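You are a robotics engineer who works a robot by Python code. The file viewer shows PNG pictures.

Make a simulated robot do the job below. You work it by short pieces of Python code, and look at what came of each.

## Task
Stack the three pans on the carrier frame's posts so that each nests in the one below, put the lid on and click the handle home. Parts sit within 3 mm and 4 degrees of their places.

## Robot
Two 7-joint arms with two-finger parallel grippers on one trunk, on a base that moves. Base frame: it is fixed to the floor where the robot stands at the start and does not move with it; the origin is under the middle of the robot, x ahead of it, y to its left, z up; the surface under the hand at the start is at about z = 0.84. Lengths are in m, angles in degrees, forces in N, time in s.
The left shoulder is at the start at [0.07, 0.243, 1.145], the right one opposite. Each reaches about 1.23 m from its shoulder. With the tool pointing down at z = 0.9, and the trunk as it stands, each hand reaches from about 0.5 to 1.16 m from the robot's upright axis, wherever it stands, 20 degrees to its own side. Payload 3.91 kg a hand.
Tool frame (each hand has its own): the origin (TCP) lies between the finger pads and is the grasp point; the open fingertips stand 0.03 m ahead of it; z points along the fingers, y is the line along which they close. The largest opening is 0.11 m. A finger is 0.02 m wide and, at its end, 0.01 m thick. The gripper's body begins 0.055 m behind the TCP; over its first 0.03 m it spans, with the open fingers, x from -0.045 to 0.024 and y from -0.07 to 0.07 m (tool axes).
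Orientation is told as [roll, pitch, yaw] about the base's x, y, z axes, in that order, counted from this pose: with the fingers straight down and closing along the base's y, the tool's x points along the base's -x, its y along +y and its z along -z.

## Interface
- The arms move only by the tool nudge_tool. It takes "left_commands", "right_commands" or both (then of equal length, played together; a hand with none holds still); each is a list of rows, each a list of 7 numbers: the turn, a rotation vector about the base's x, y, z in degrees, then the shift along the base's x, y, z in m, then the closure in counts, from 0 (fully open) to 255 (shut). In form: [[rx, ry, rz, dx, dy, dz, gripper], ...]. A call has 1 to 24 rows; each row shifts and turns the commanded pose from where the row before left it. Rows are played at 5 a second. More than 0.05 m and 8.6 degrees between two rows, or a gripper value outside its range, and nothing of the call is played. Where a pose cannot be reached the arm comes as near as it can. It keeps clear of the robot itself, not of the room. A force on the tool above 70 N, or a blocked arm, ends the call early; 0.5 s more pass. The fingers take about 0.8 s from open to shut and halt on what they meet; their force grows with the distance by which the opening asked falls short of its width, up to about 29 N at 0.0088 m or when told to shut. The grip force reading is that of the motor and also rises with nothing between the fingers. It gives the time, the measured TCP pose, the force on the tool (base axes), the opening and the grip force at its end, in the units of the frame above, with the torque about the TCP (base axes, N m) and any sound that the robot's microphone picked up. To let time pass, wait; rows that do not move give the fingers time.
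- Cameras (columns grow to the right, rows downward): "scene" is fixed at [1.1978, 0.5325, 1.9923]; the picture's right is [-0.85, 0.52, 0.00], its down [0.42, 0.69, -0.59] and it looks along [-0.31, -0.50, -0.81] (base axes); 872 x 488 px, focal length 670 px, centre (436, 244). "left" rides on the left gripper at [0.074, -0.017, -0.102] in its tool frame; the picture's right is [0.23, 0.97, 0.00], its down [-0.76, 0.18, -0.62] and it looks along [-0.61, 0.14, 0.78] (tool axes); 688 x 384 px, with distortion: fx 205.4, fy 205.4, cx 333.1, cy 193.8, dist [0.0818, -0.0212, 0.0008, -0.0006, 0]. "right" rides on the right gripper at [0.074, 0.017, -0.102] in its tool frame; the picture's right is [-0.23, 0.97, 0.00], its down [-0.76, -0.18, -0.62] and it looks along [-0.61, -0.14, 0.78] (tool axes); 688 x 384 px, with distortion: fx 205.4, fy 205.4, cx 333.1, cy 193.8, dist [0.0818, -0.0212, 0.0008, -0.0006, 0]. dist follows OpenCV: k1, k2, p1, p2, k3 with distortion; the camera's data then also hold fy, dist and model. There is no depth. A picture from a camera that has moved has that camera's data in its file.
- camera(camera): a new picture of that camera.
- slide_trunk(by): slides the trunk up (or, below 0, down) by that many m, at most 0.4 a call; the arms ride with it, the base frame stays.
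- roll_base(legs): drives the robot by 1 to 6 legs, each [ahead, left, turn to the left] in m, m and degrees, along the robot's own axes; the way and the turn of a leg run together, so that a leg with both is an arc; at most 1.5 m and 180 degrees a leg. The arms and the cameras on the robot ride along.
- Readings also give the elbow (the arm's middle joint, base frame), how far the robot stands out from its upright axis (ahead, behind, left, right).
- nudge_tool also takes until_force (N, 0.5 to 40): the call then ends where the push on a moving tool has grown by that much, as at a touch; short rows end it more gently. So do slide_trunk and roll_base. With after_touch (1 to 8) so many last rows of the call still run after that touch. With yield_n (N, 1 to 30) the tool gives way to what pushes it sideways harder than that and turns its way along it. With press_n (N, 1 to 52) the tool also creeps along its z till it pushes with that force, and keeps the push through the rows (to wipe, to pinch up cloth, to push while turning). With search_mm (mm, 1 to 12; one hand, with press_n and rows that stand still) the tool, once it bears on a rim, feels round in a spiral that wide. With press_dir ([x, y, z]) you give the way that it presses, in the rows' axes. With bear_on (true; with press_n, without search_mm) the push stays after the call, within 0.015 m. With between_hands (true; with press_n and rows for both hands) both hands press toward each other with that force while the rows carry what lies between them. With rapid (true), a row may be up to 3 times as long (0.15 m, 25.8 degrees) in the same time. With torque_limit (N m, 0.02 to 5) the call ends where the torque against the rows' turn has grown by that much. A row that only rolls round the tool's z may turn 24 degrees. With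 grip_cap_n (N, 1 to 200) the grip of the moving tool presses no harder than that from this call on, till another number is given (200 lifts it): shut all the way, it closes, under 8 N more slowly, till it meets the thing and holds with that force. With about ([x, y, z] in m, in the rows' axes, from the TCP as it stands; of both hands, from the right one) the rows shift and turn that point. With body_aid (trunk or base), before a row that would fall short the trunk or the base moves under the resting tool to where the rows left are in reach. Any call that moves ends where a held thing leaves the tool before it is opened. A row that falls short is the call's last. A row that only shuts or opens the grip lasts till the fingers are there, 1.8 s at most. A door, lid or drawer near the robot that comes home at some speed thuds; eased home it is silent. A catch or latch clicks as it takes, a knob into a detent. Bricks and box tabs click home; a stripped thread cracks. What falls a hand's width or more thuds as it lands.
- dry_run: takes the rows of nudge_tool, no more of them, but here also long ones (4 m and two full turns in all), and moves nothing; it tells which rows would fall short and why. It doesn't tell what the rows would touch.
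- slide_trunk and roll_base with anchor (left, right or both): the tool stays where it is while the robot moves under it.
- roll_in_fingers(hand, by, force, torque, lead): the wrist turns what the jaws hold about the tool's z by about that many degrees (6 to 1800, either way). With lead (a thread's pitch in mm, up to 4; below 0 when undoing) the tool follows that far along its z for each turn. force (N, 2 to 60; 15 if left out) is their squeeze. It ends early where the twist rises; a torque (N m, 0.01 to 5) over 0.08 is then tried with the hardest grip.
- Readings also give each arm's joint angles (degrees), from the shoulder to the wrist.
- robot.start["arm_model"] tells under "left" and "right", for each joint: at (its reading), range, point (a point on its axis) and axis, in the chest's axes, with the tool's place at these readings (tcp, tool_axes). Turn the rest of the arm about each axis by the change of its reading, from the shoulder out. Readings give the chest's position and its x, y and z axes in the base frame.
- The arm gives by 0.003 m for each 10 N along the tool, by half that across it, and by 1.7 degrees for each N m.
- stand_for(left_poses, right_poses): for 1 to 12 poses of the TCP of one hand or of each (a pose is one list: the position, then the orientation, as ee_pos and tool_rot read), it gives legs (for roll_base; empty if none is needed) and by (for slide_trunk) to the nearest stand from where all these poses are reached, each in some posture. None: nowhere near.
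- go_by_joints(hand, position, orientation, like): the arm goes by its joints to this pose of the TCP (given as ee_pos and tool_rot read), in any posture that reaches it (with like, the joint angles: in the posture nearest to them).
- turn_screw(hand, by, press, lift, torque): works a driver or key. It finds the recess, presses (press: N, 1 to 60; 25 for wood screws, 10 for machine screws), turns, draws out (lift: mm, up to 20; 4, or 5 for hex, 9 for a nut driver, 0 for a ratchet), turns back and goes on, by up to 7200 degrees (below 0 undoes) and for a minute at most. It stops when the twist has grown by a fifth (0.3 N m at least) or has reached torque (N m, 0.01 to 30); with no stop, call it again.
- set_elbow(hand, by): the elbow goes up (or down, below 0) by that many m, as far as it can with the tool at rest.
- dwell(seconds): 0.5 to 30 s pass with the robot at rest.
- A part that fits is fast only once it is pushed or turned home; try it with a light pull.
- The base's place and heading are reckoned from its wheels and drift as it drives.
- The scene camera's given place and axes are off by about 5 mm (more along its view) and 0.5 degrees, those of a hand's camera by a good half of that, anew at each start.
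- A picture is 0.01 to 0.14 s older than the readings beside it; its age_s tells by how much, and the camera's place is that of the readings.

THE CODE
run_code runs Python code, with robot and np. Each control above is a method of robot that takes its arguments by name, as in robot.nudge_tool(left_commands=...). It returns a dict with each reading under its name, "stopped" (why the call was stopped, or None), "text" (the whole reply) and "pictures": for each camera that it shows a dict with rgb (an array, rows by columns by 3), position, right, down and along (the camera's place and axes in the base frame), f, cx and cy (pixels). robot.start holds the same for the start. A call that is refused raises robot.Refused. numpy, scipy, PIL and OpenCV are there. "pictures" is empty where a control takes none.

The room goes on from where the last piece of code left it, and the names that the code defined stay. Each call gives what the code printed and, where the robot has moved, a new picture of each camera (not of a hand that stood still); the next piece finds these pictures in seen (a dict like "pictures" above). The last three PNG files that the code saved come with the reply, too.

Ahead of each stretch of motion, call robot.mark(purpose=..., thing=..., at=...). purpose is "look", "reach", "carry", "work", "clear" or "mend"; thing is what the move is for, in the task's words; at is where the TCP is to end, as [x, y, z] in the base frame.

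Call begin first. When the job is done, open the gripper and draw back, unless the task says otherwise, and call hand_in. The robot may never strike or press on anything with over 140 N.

Request:
begin()

```text
The code runs in /workdir/runs/start0.
clock: 0.0
left_ee_pos: [0.6947, 0.2159, 1.1457]
left_tool_rot: [0.1, 0.1, 0.0]
left_ft_force: [-0.7, 0.2, 0.9]
left_torque: [0.02, 0.0, -0.02]
left_opening: 0.1101
left_finger_force: 0.2
left_joint angles: [84.4, 46.3, -60.0, 112.1, 96.0, -115.3, 66.0]
left_elbow: [0.4683, 0.6102, 1.1235]
right_ee_pos: [0.8144, -0.3532, 1.1287]
right_tool_rot: [-0.1, 0.1, -0.1]
right_ft_force: [-0.6, 0.0, 0.4]
right_torque: [0.02, 0.0, 0.02]
right_opening: 0.1101
right_finger_force: 0.0
right_joint angles: [82.2, 49.2, -58.6, 94.4, -94.0, 115.4, -137.3]
right_elbow: [0.4481, -0.6298, 1.111]
trunk travel left (down, up): [-0.59, 0.35]
robot x, y, heading: [-0.0036, 0.0001, -0.0]
stands out: [0.882, 0.27, 0.706, 0.73]
chest position: [0.0105, -0.0014, 1.1444]
chest axes: [[0.9999, 0.0, -0.01], [0.0, 1.0, 0.0006], [0.01, -0.0006, 0.9999]]
at 0 s; pictures: scene, right, left
```

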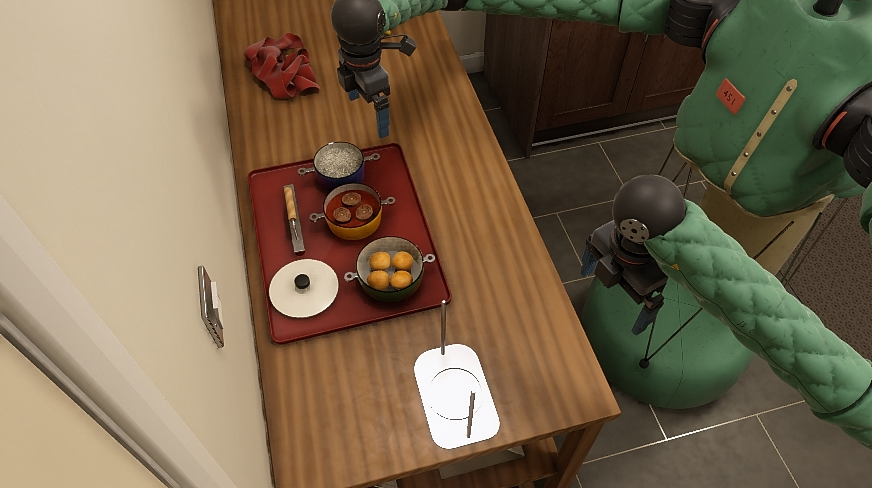

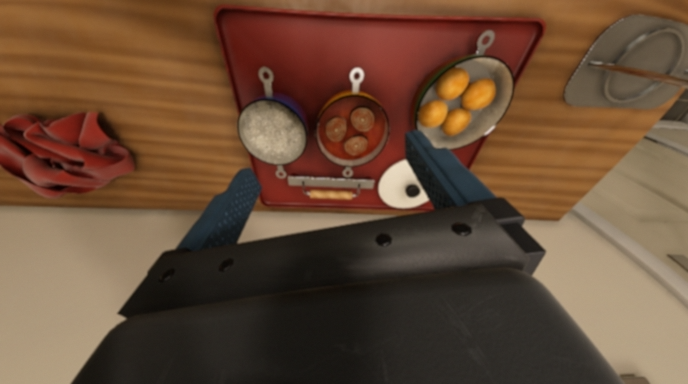

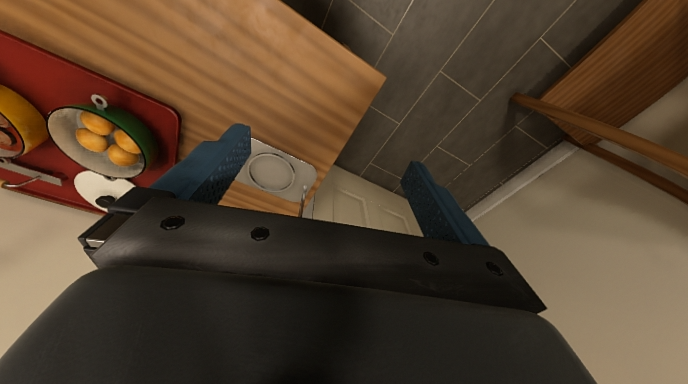

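```python
from PIL import Image
import cv2
S=robot.start
print(S.keys())
print(S['arm_model'])
for k,p in S['pictures'].items():
    print(k,{a:b for a,b in p.items() if a!='rgb'})
def crop(p,box,s,name):
    im=Image.fromarray(p['rgb'] if isinstance(p,dict) else p).crop(box)
    im=im.resize((int(im.width*s),int(im.height*s)),Image.BICUBIC); im.save(name)
sc=S['pictures']['scene']
crop(sc,(240,130,460,350),5,'a.png')
crop(sc,(390,285,530,460),6,'b.png')
crop(S['pictures']['right'],(200,0,560,230),4,'c.png')
```

```text
dict_keys(['stopped', 'text', 'clock', 'left_ee_pos', 'left_tool_rot', 'left_ft_force', 'left_torque', 'left_opening', 'left_finger_force', 'left_joint angles', 'left_elbow', 'right_ee_pos', 'right_tool_rot', 'right_ft_force', 'right_torque', 'right_opening', 'right_finger_force', 'right_joint angles', 'right_elbow', 'trunk travel left (down, up)', 'robot x, y, heading', 'stands out', 'chest position', 'chest axes', 'pictures', 'arm_model'])
{'left': {'at': [84.42, 46.33, -59.95, 112.13, 95.99, -115.32, 66.02], 'range': [[-66.0, 170.0], [-23.0, 147.0], [-147.0, 147.0], [2.0, 144.0], [-164.0, 164.0], [-115.0, 115.0], [-172.0, 172.0]], 'point': [[0.0585, 0.1565, 0.0013], [0.0585, 0.2431, 0.0012], [0.1701, 0.3605, -0.0086], [0.4553, 0.6122, -0.0151], [0.5456, 0.4967, 0.0585], [0.6676, 0.2164, 0.206], [0.6686, 0.2164, 0.151]], 'axis': [[0.0, -1.0, 0.0006], [0.0873, 0.0006, 0.9962], [-0.6878, -0.7233, 0.0607], [0.2853, -0.3462, -0.8937], [-0.3592, 0.8259, -0.4346], [-0.9135, -0.4064, -0.0175], [-0.0191, 0.0, 0.9998]], 'slides': [False, False, False, False, False, False, False], 'tcp': [0.6712, 0.2164, 0.016], 'tool_axes': [[-0.9998, -0.0001, -0.0191], [-0.0001, 1.0, 0.0], [0.0191, 0.0, -0.9998]]}, 'right': {'at': [82.23, 49.23, -58.6, 94.35, -93.95, 115.39, -137.28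], 'range': [[-66.0, 170.0], [-23.0, 147.0], [-147.0, 147.0], [2.0, 144.0], [-164.0, 164.0], [-115.0, 115.0], [-172.0, 172.0]], 'point': [[0.0585, -0.1552, 0.0014], [0.0585, -0.2419, 0.0015], [0.1636, -0.3647, -0.0117], [0.4351, -0.6307, -0.0264], [0.5658, -0.5592, 0.0422], [0.7883, -0.3509, 0.1918], [0.7893, -0.351, 0.1368]], 'axis': [[0.0, -1.0, 0.0006], [-0.1253, -0.0006, -0.9921], [0.6479, -0.7573, -0.0814], [-0.2845, -0.3398, 0.8964], [0.6553, 0.6135, 0.4406], [-0.6784, 0.7346, -0.0138], [0.019, -0.0013, -0.9998]], 'slides': [False, False, False, False, False, False, False], 'tcp': [0.7919, -0.3512, 0.0018], 'tool_axes': [[-0.9998, -0.0001, -0.019], [-0.0001, 1.0, -0.0013], [0.019, -0.0013, -0.9998]]}}
scene {'position': array([1.1978, 0.5325, 1.9923]), 'right': array([-0.8525,  0.5228,  0.    ]), 'down': array([ 0.4236,  0.6907, -0.5861]), 'along': array([-0.3064, -0.4996, -0.8103]), 'f': 670.4, 'cx': 436.0, 'cy': 244.0, 'age_s': 0.093}
right {'position': array([ 0.7422, -0.3361,  1.2298]), 'right': array([2.275e-01, 9.738e-01, 6.000e-04]), 'down': array([ 0.7627, -0.1786,  0.6216]), 'along': array([ 0.6054, -0.1409, -0.7833]), 'f': 205.4, 'cx': 333.1, 'cy': 193.8, 'fy': 205.4, 'dist': array([ 0.0818, -0.0212,  0.0008, -0.0006,  0.    ]), 'model': 'radial', 'age_s': 0.041}
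left {'position': array([0.6206, 0.1975, 1.2484]), 'right': array([-0.2268,  0.9739,  0.0023]), 'down': array([0.7625, 0.176 , 0.6226]), 'along': array([ 0.606 ,  0.1429, -0.7826]), 'f': 205.4, 'cx': 333.1, 'cy': 193.8, 'fy': 205.4, 'dist': array([ 0.0818, -0.0212,  0.0008, -0.0006,  0.    ]), 'model': 'radial', 'age_s': 0.027}
at 0 s; pictures: a.png, b.png, c.png
```

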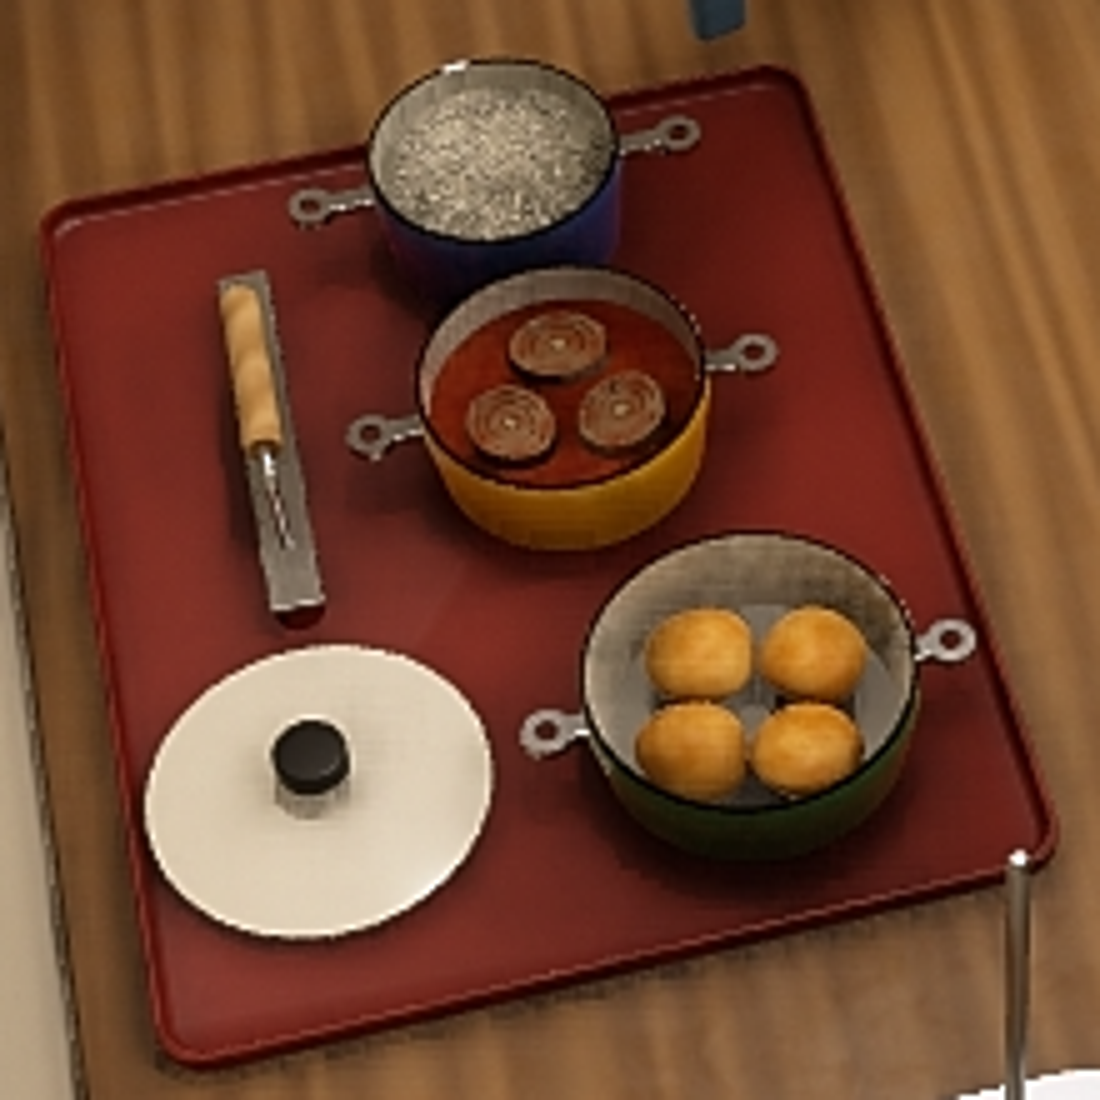

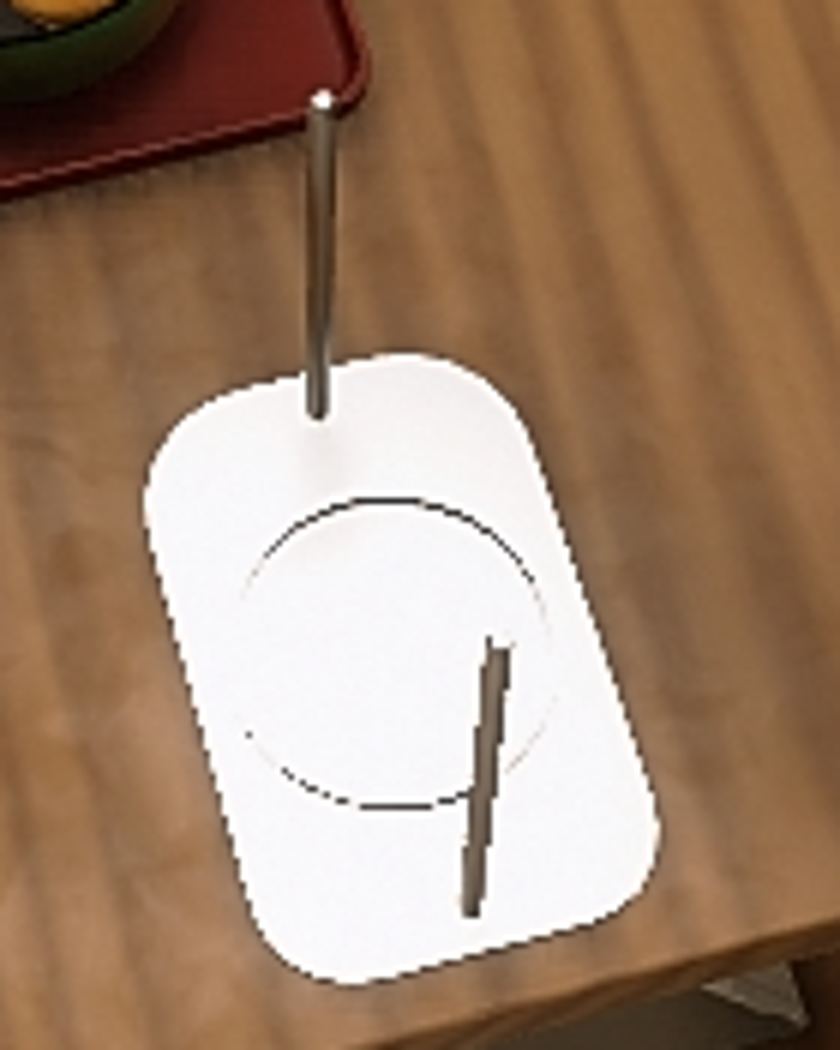

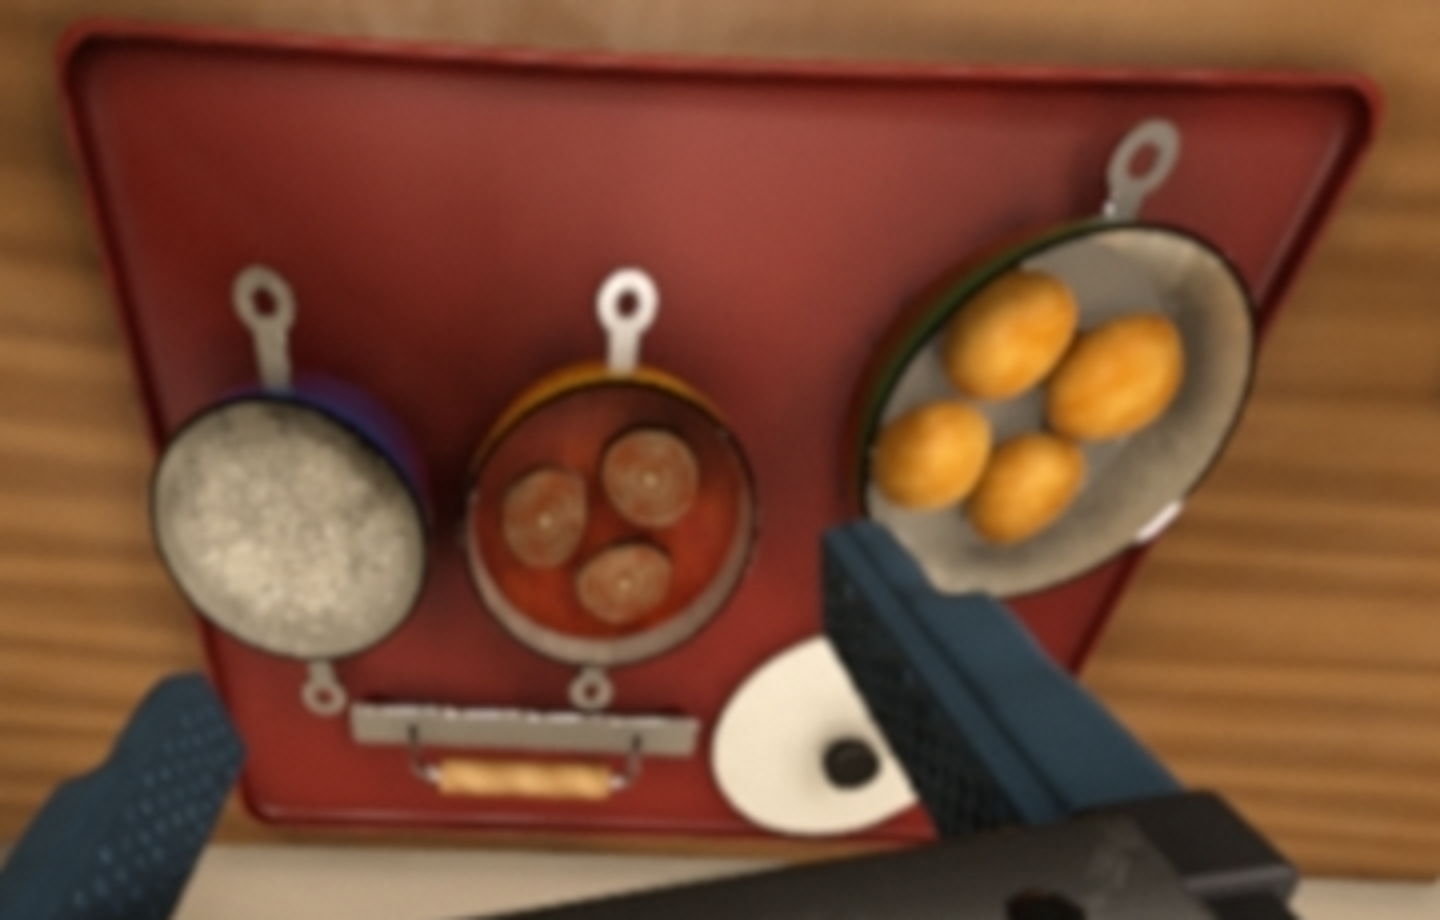

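```python
def KD(p):
    K=np.array([[p['f'],0,p['cx']],[0,p.get('fy',p['f']),p['cy']],[0,0,1.]])
    D=np.array(p.get('dist',np.zeros(5)),float)
    return K,D
def Rc(p):
    R=np.array([p['right'],p['down'],p['along']],float)
    u,s,vt=np.linalg.svd(R); return u@vt
def ray(p,uv):
    K,D=KD(p)
    n=cv2.undistortPointsIter(np.array([[uv]],float),K,D,None,None,(cv2.TERM_CRITERIA_COUNT|cv2.TERM_CRITERIA_EPS,100,1e-9))[0,0]
    d=Rc(p).T@np.array([n[0],n[1],1]); return np.array(p['position'],float),d/np.linalg.norm(d)
def onz(p,uv,z):
    o,d=ray(p,uv); return o+d*(z-o[2])/d[2]
def proj(p,X):
    X=np.atleast_2d(np.array(X,float)); K,D=KD(p)
    c=(X-p['position'])@Rc(p).T
    x=c[:,0]/c[:,2];y=c[:,1]/c[:,2];r2=x*x+y*y
    k=1+D[0]*r2+D[1]*r2*r2+D[4]*r2**3
    xd=x*k+2*D[2]*x*y+D[3]*(r2+2*x*x); yd=y*k+D[2]*(r2+2*y*y)+2*D[3]*x*y
    return np.c_[K[0,0]*xd+K[0,2],K[1,1]*yd+K[1,2]]
def tri(*obs):
    A=np.zeros((3,3));b=np.zeros(3);rs=[ray(p,uv) for p,uv in obs]
    for o,d in rs:
        M=np.eye(3)-np.outer(d,d);A+=M;b+=M@o
    X=np.linalg.solve(A,b)
    return X,[round(float(np.linalg.norm(np.cross(X-o,d))),4) for o,d in rs]
np.set_printoptions(precision=4,suppress=True,linewidth=150)
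sc=S['pictures']['scene'];r0=S['pictures']['right'];l0=S['pictures']['left']
A=lambda x,y:(240+x/5-.5,130+y/5-.5)
B=lambda x,y:(390+x/6-.5,285+y/6-.5)
C=lambda x,y:(200+x/4-.5,y/4-.5)
for n,a,c in [('blue near',(677,133),(264,301)),('blue far',(312,206),(323,691)),('yel near',(755,352),(627,302)),('yel far',(369,436),(591,689)),('green near',(951,640),(1143,161)),('knob',(310,750),(852,766))]:
    print(n,*tri((sc,A(*a)),(r0,C(*c))))
for uv in [(318,415),(471,912),(395,500),(395,805),(240,650),(553,650)]:
    print(uv,onz(sc,B(*uv),0.843))
crop(l0,(0,60,360,240),4,'a.png')
crop(r0,(540,0,688,130),8,'b.png')
```

```text
blue near [ 0.7699 -0.4408  0.8787] [0.0057, 0.0057]
blue far [ 0.9288 -0.4824  0.8848] [0.0049, 0.0049]
yel near [ 0.8008 -0.3123  0.8733] [0.0048, 0.0048]
yel far [ 0.9622 -0.3558  0.8773] [0.0042, 0.0042]
green near [ 0.8051 -0.1384  0.8702] [0.0032, 0.0032]
knob [ 1.0491 -0.228   0.8701] [0.0032, 0.0032]
(318, 415) [0.8866 0.0486 0.843 ]
(471, 912) [0.933 0.208 0.843]
(395, 500) [0.8816 0.0859 0.843 ]
(395, 805) [0.9345 0.169  0.843 ]
(240, 650) [0.9484 0.1031 0.843 ]
(553, 650) [0.8673 0.1528 0.843 ]
at 0 s; pictures: a.png, b.png
```

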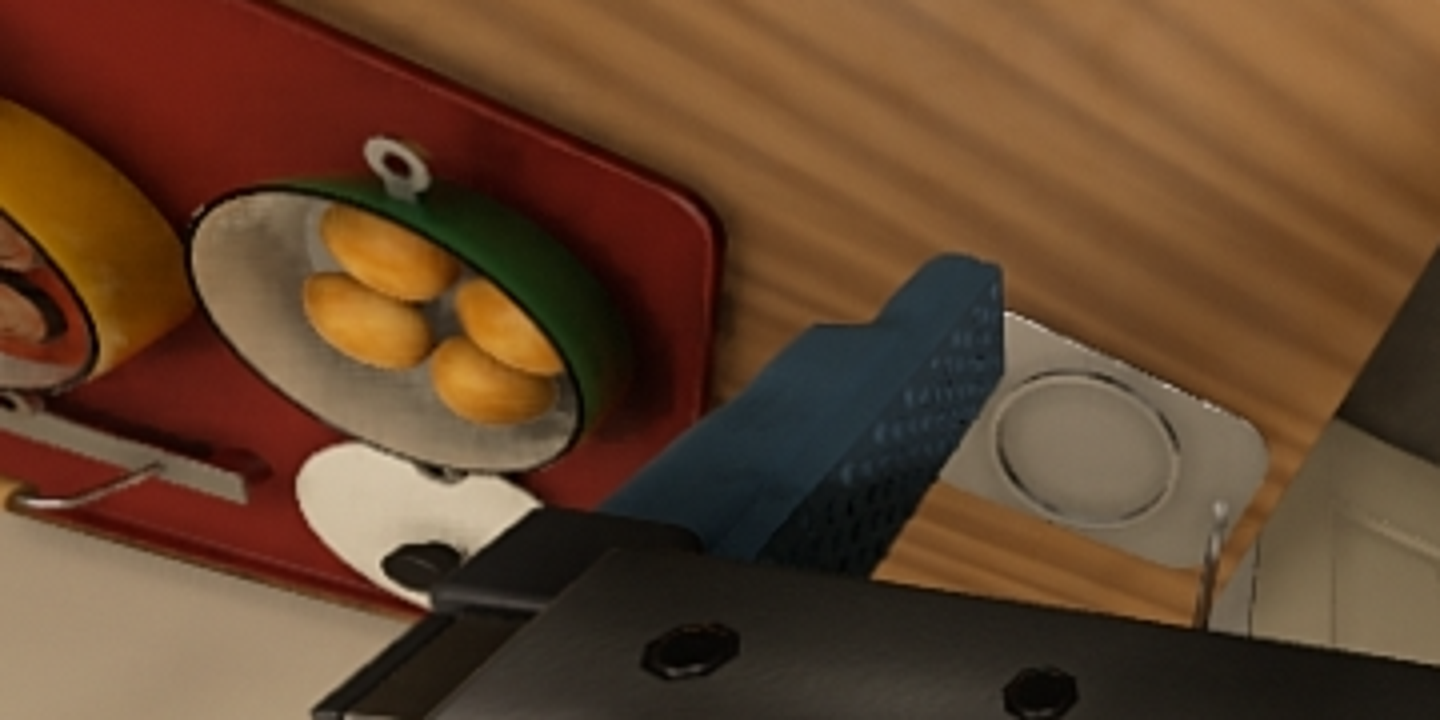

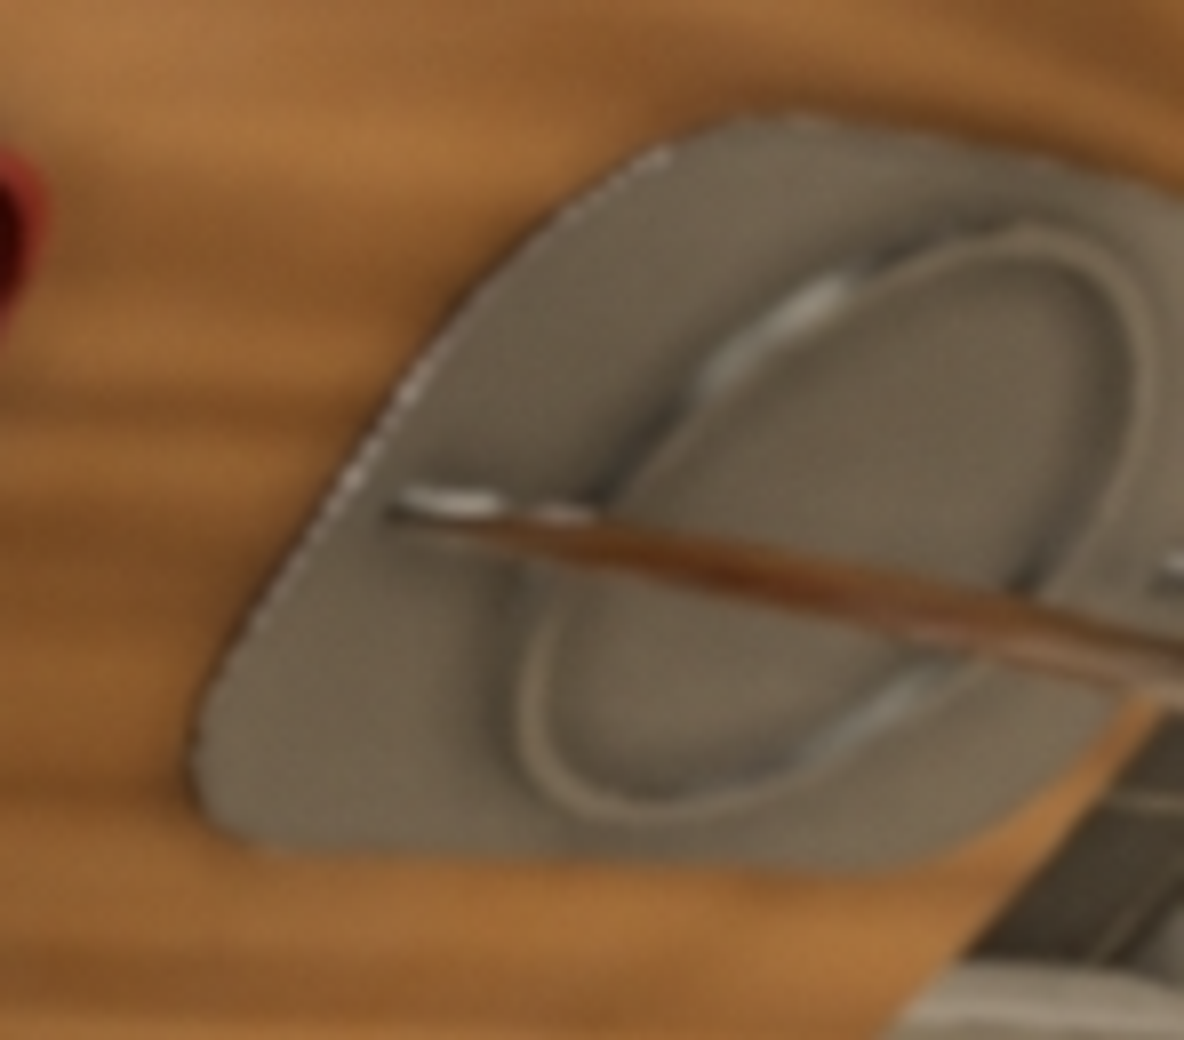

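```python
def snap(cam,n=4):
    ims=[]
    for i in range(n):
        r=robot.camera(camera=cam); p=r['pictures'][cam]; ims.append(p['rgb'].astype(float))
    p=dict(p); p['rgb']=np.clip(np.mean(ims,0)+.5,0,255).astype(np.uint8); p['cam']=cam
    p['rd']={k:v for k,v in r.items() if k not in('pictures',)}
    return p
sc=snap('scene',6); r0=snap('right',6); l0=snap('left',6)
print(sc['rd']['text'])
print({a:b for a,b in r0.items() if a not in('rgb','rd')})
crop(sc,(290,132,410,248),10,'a.png')
crop(sc,(335,228,445,310),10,'b.png')
crop(sc,(320,0,440,145),7,'c.png')
```

```text
taken
{'position': array([ 0.7422, -0.3361,  1.2298]), 'right': array([0.2275, 0.9738, 0.0006]), 'down': array([ 0.7627, -0.1786,  0.6216]), 'along': array([ 0.6054, -0.1409, -0.7833]), 'f': 205.4, 'cx': 333.1, 'cy': 193.8, 'fy': 205.4, 'dist': array([ 0.0818, -0.0212,  0.0008, -0.0006,  0.    ]), 'model': 'radial', 'age_s': 0.041, 'cam': 'right'}
at 0 s; pictures: a.png, b.png, c.png
```

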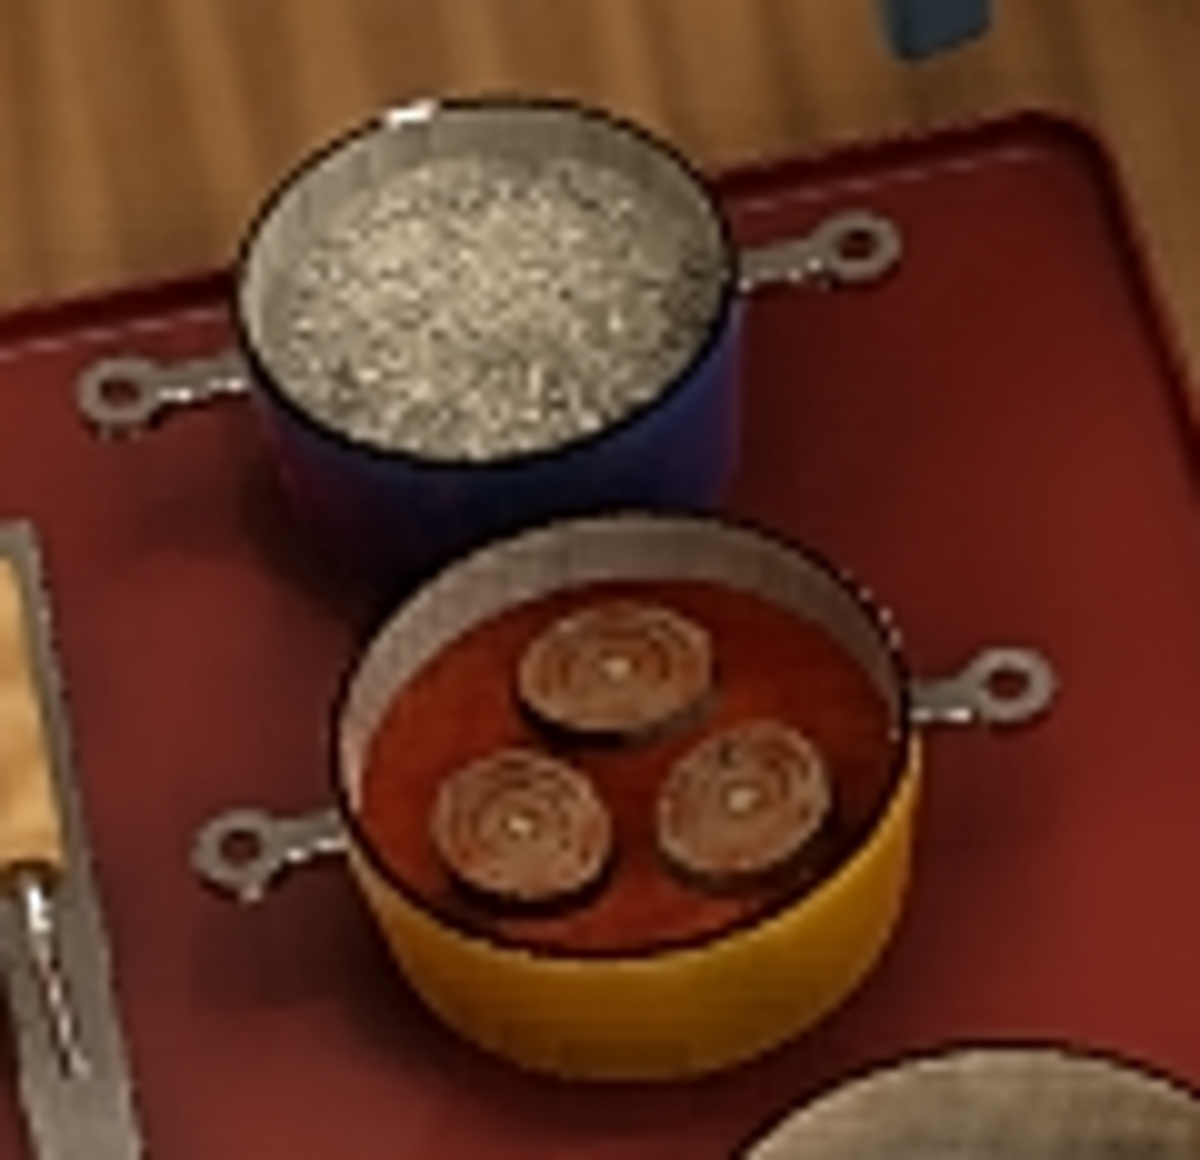

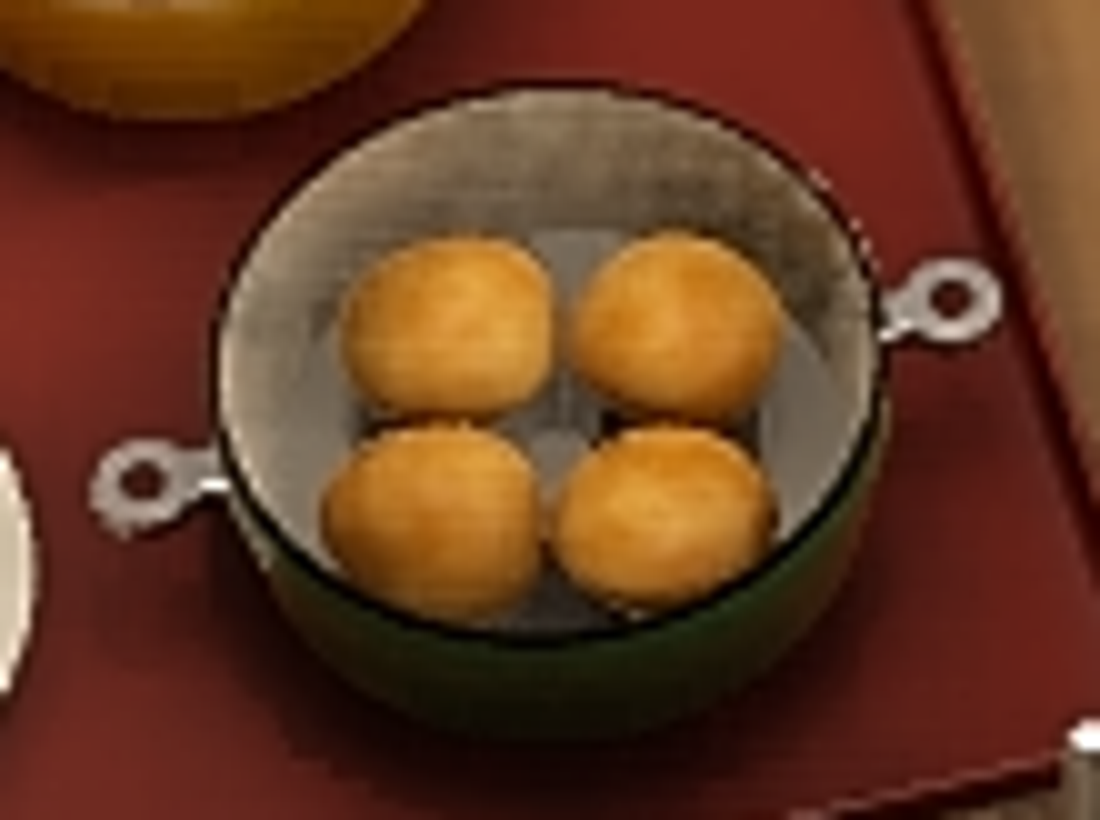

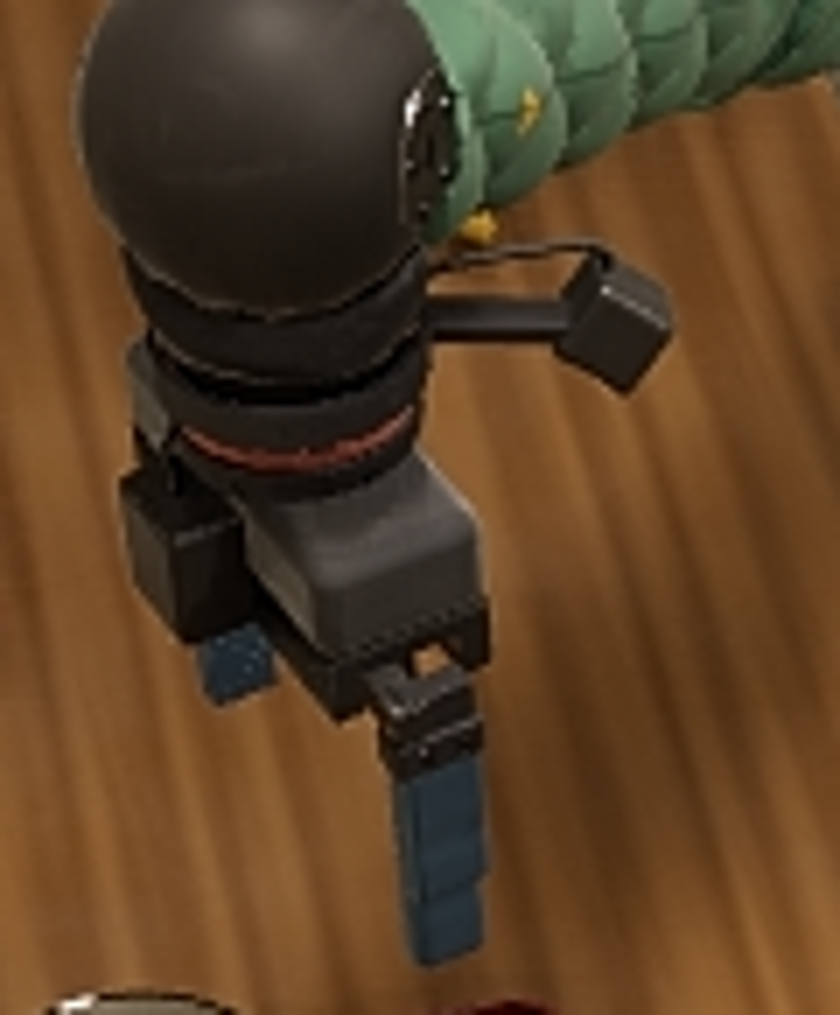

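```python
from scipy.spatial.transform import Rotation as Rot
from scipy.optimize import least_squares
from scipy.ndimage import map_coordinates, gaussian_filter
from PIL import ImageDraw
R0=np.diag([-1.,1,-1])
def Rt(rpy): return Rot.from_euler('xyz',rpy,degrees=True).as_matrix()@R0
def view(p,box,s,name,pts=(),lines=(),gam=1.0,grid=True):
    a=p['rgb'].astype(float)/255
    im=Image.fromarray((a**gam*255).astype(np.uint8)).crop(box)
    im=im.resize((int(im.width*s),int(im.height*s)),Image.BICUBIC); d=ImageDraw.Draw(im)
    T=lambda q:((q[0]+.5-box[0])*s,(q[1]+.5-box[1])*s)
    for q in pts:
        x,y=T(q); d.ellipse([x-2,y-2,x+2,y+2],fill=(0,255,0))
    for L in lines: d.line([T(q) for q in L],fill=(0,255,255),width=1)
    if name: im.save(name)
    return im
def tips(pos,rpy,op):
    R=Rt(rpy);out=[]
    for sg in(1,-1):
        c=[(x,sg*(op/2+y),0.03) for x,y in[(-.01,0),(.01,0),(.01,.01),(-.01,.01),(-.01,0)]]
        out.append(np.array(c)@R.T+pos)
    return out
tr=tips(np.array(S['right_ee_pos']),S['right_tool_rot'],.11); tl=tips(np.array(S['left_ee_pos']),S['left_tool_rot'],.11)
view(sc,(335,75,405,145),12,'a.png',lines=[proj(sc,t) for t in tr],gam=.7)
view(sc,(570,235,680,345),10,'b.png',lines=[proj(sc,t) for t in tl],gam=.7)
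view(l0,(160,100,500,260),4,'c.png',lines=[proj(l0,t) for t in tl],gam=.7)
```

```text
at 0 s; pictures: a.png, b.png, c.png
```

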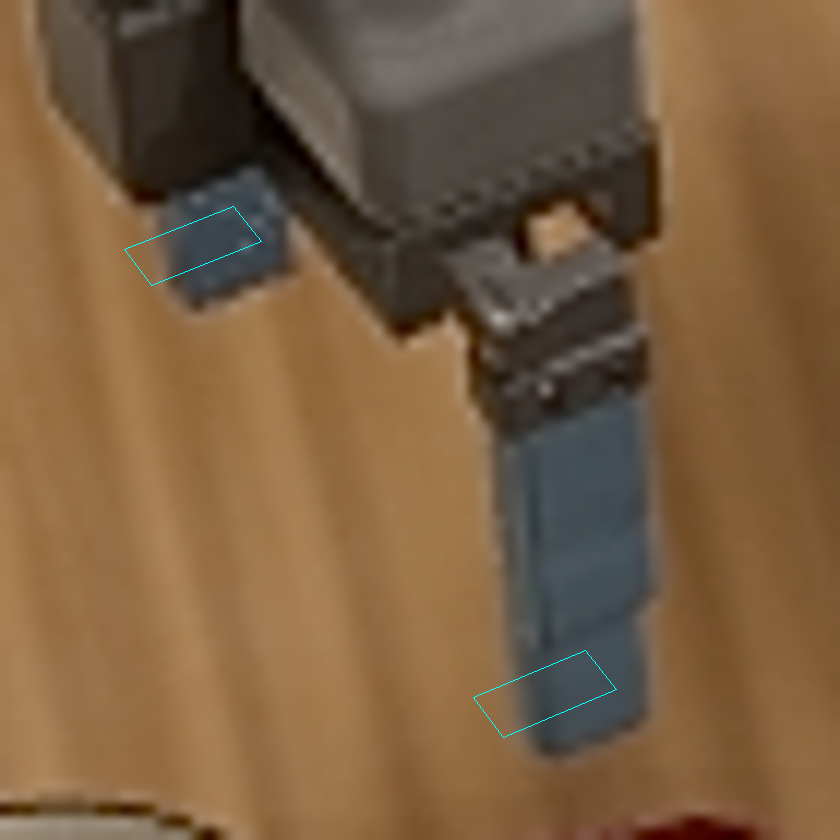

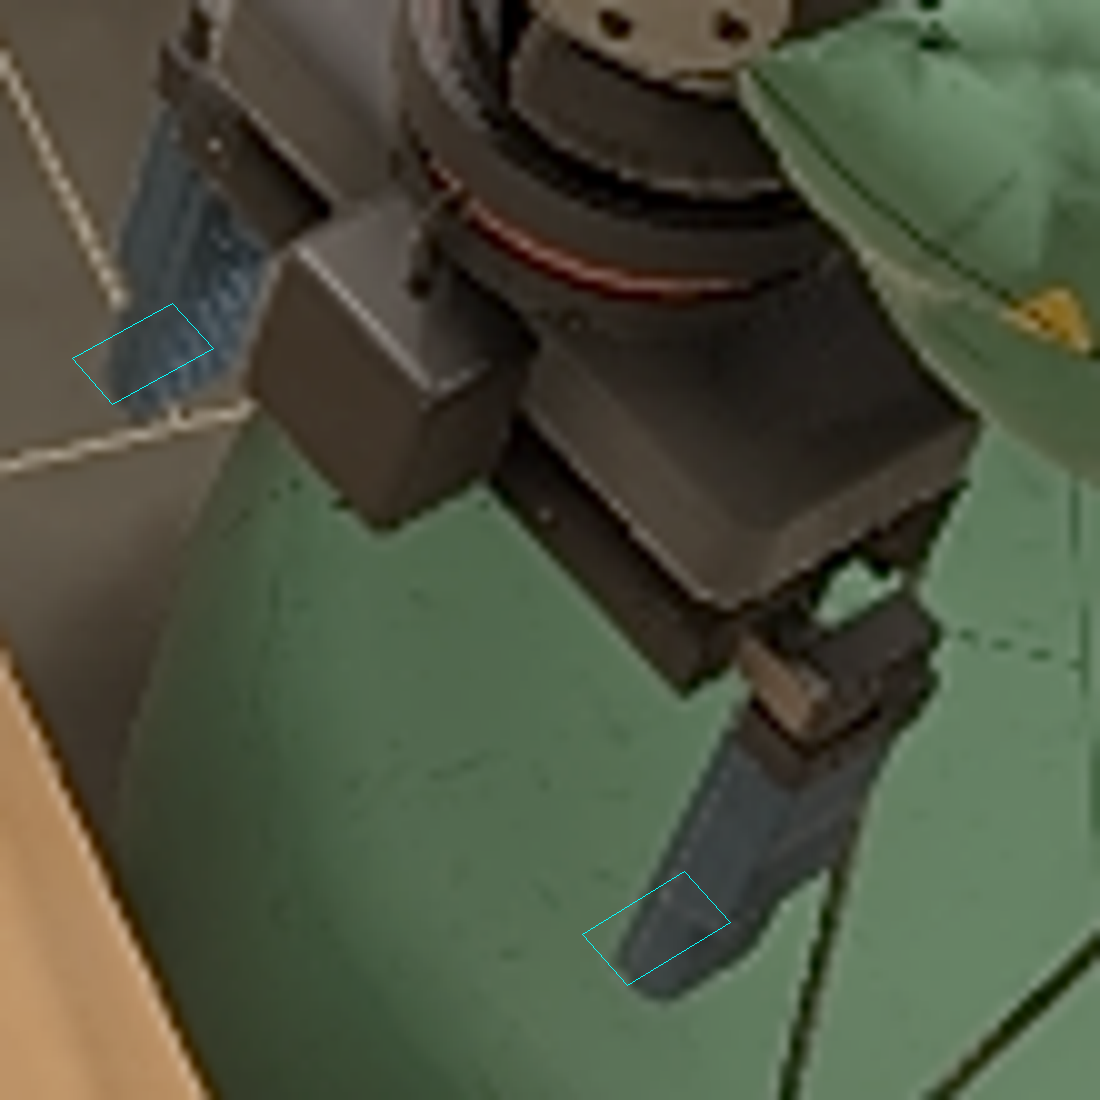

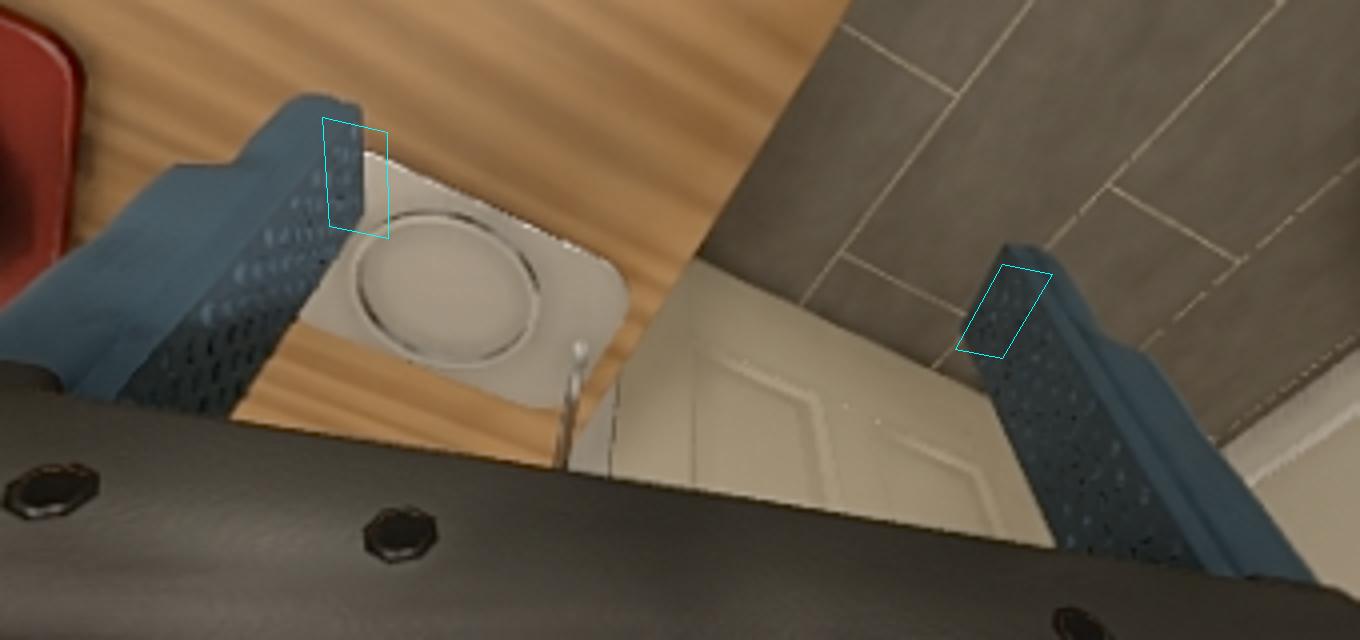

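```python
view(r0,(160,100,500,260),4,'a.png',lines=[proj(r0,t) for t in tr],gam=.7)
view(sc,(260,175,350,325),8,'b.png',gam=.8)
view(l0,(0,80,170,220),8,'c.png',gam=.8)
```

```text
at 0 s; pictures: a.png, b.png, c.png
```

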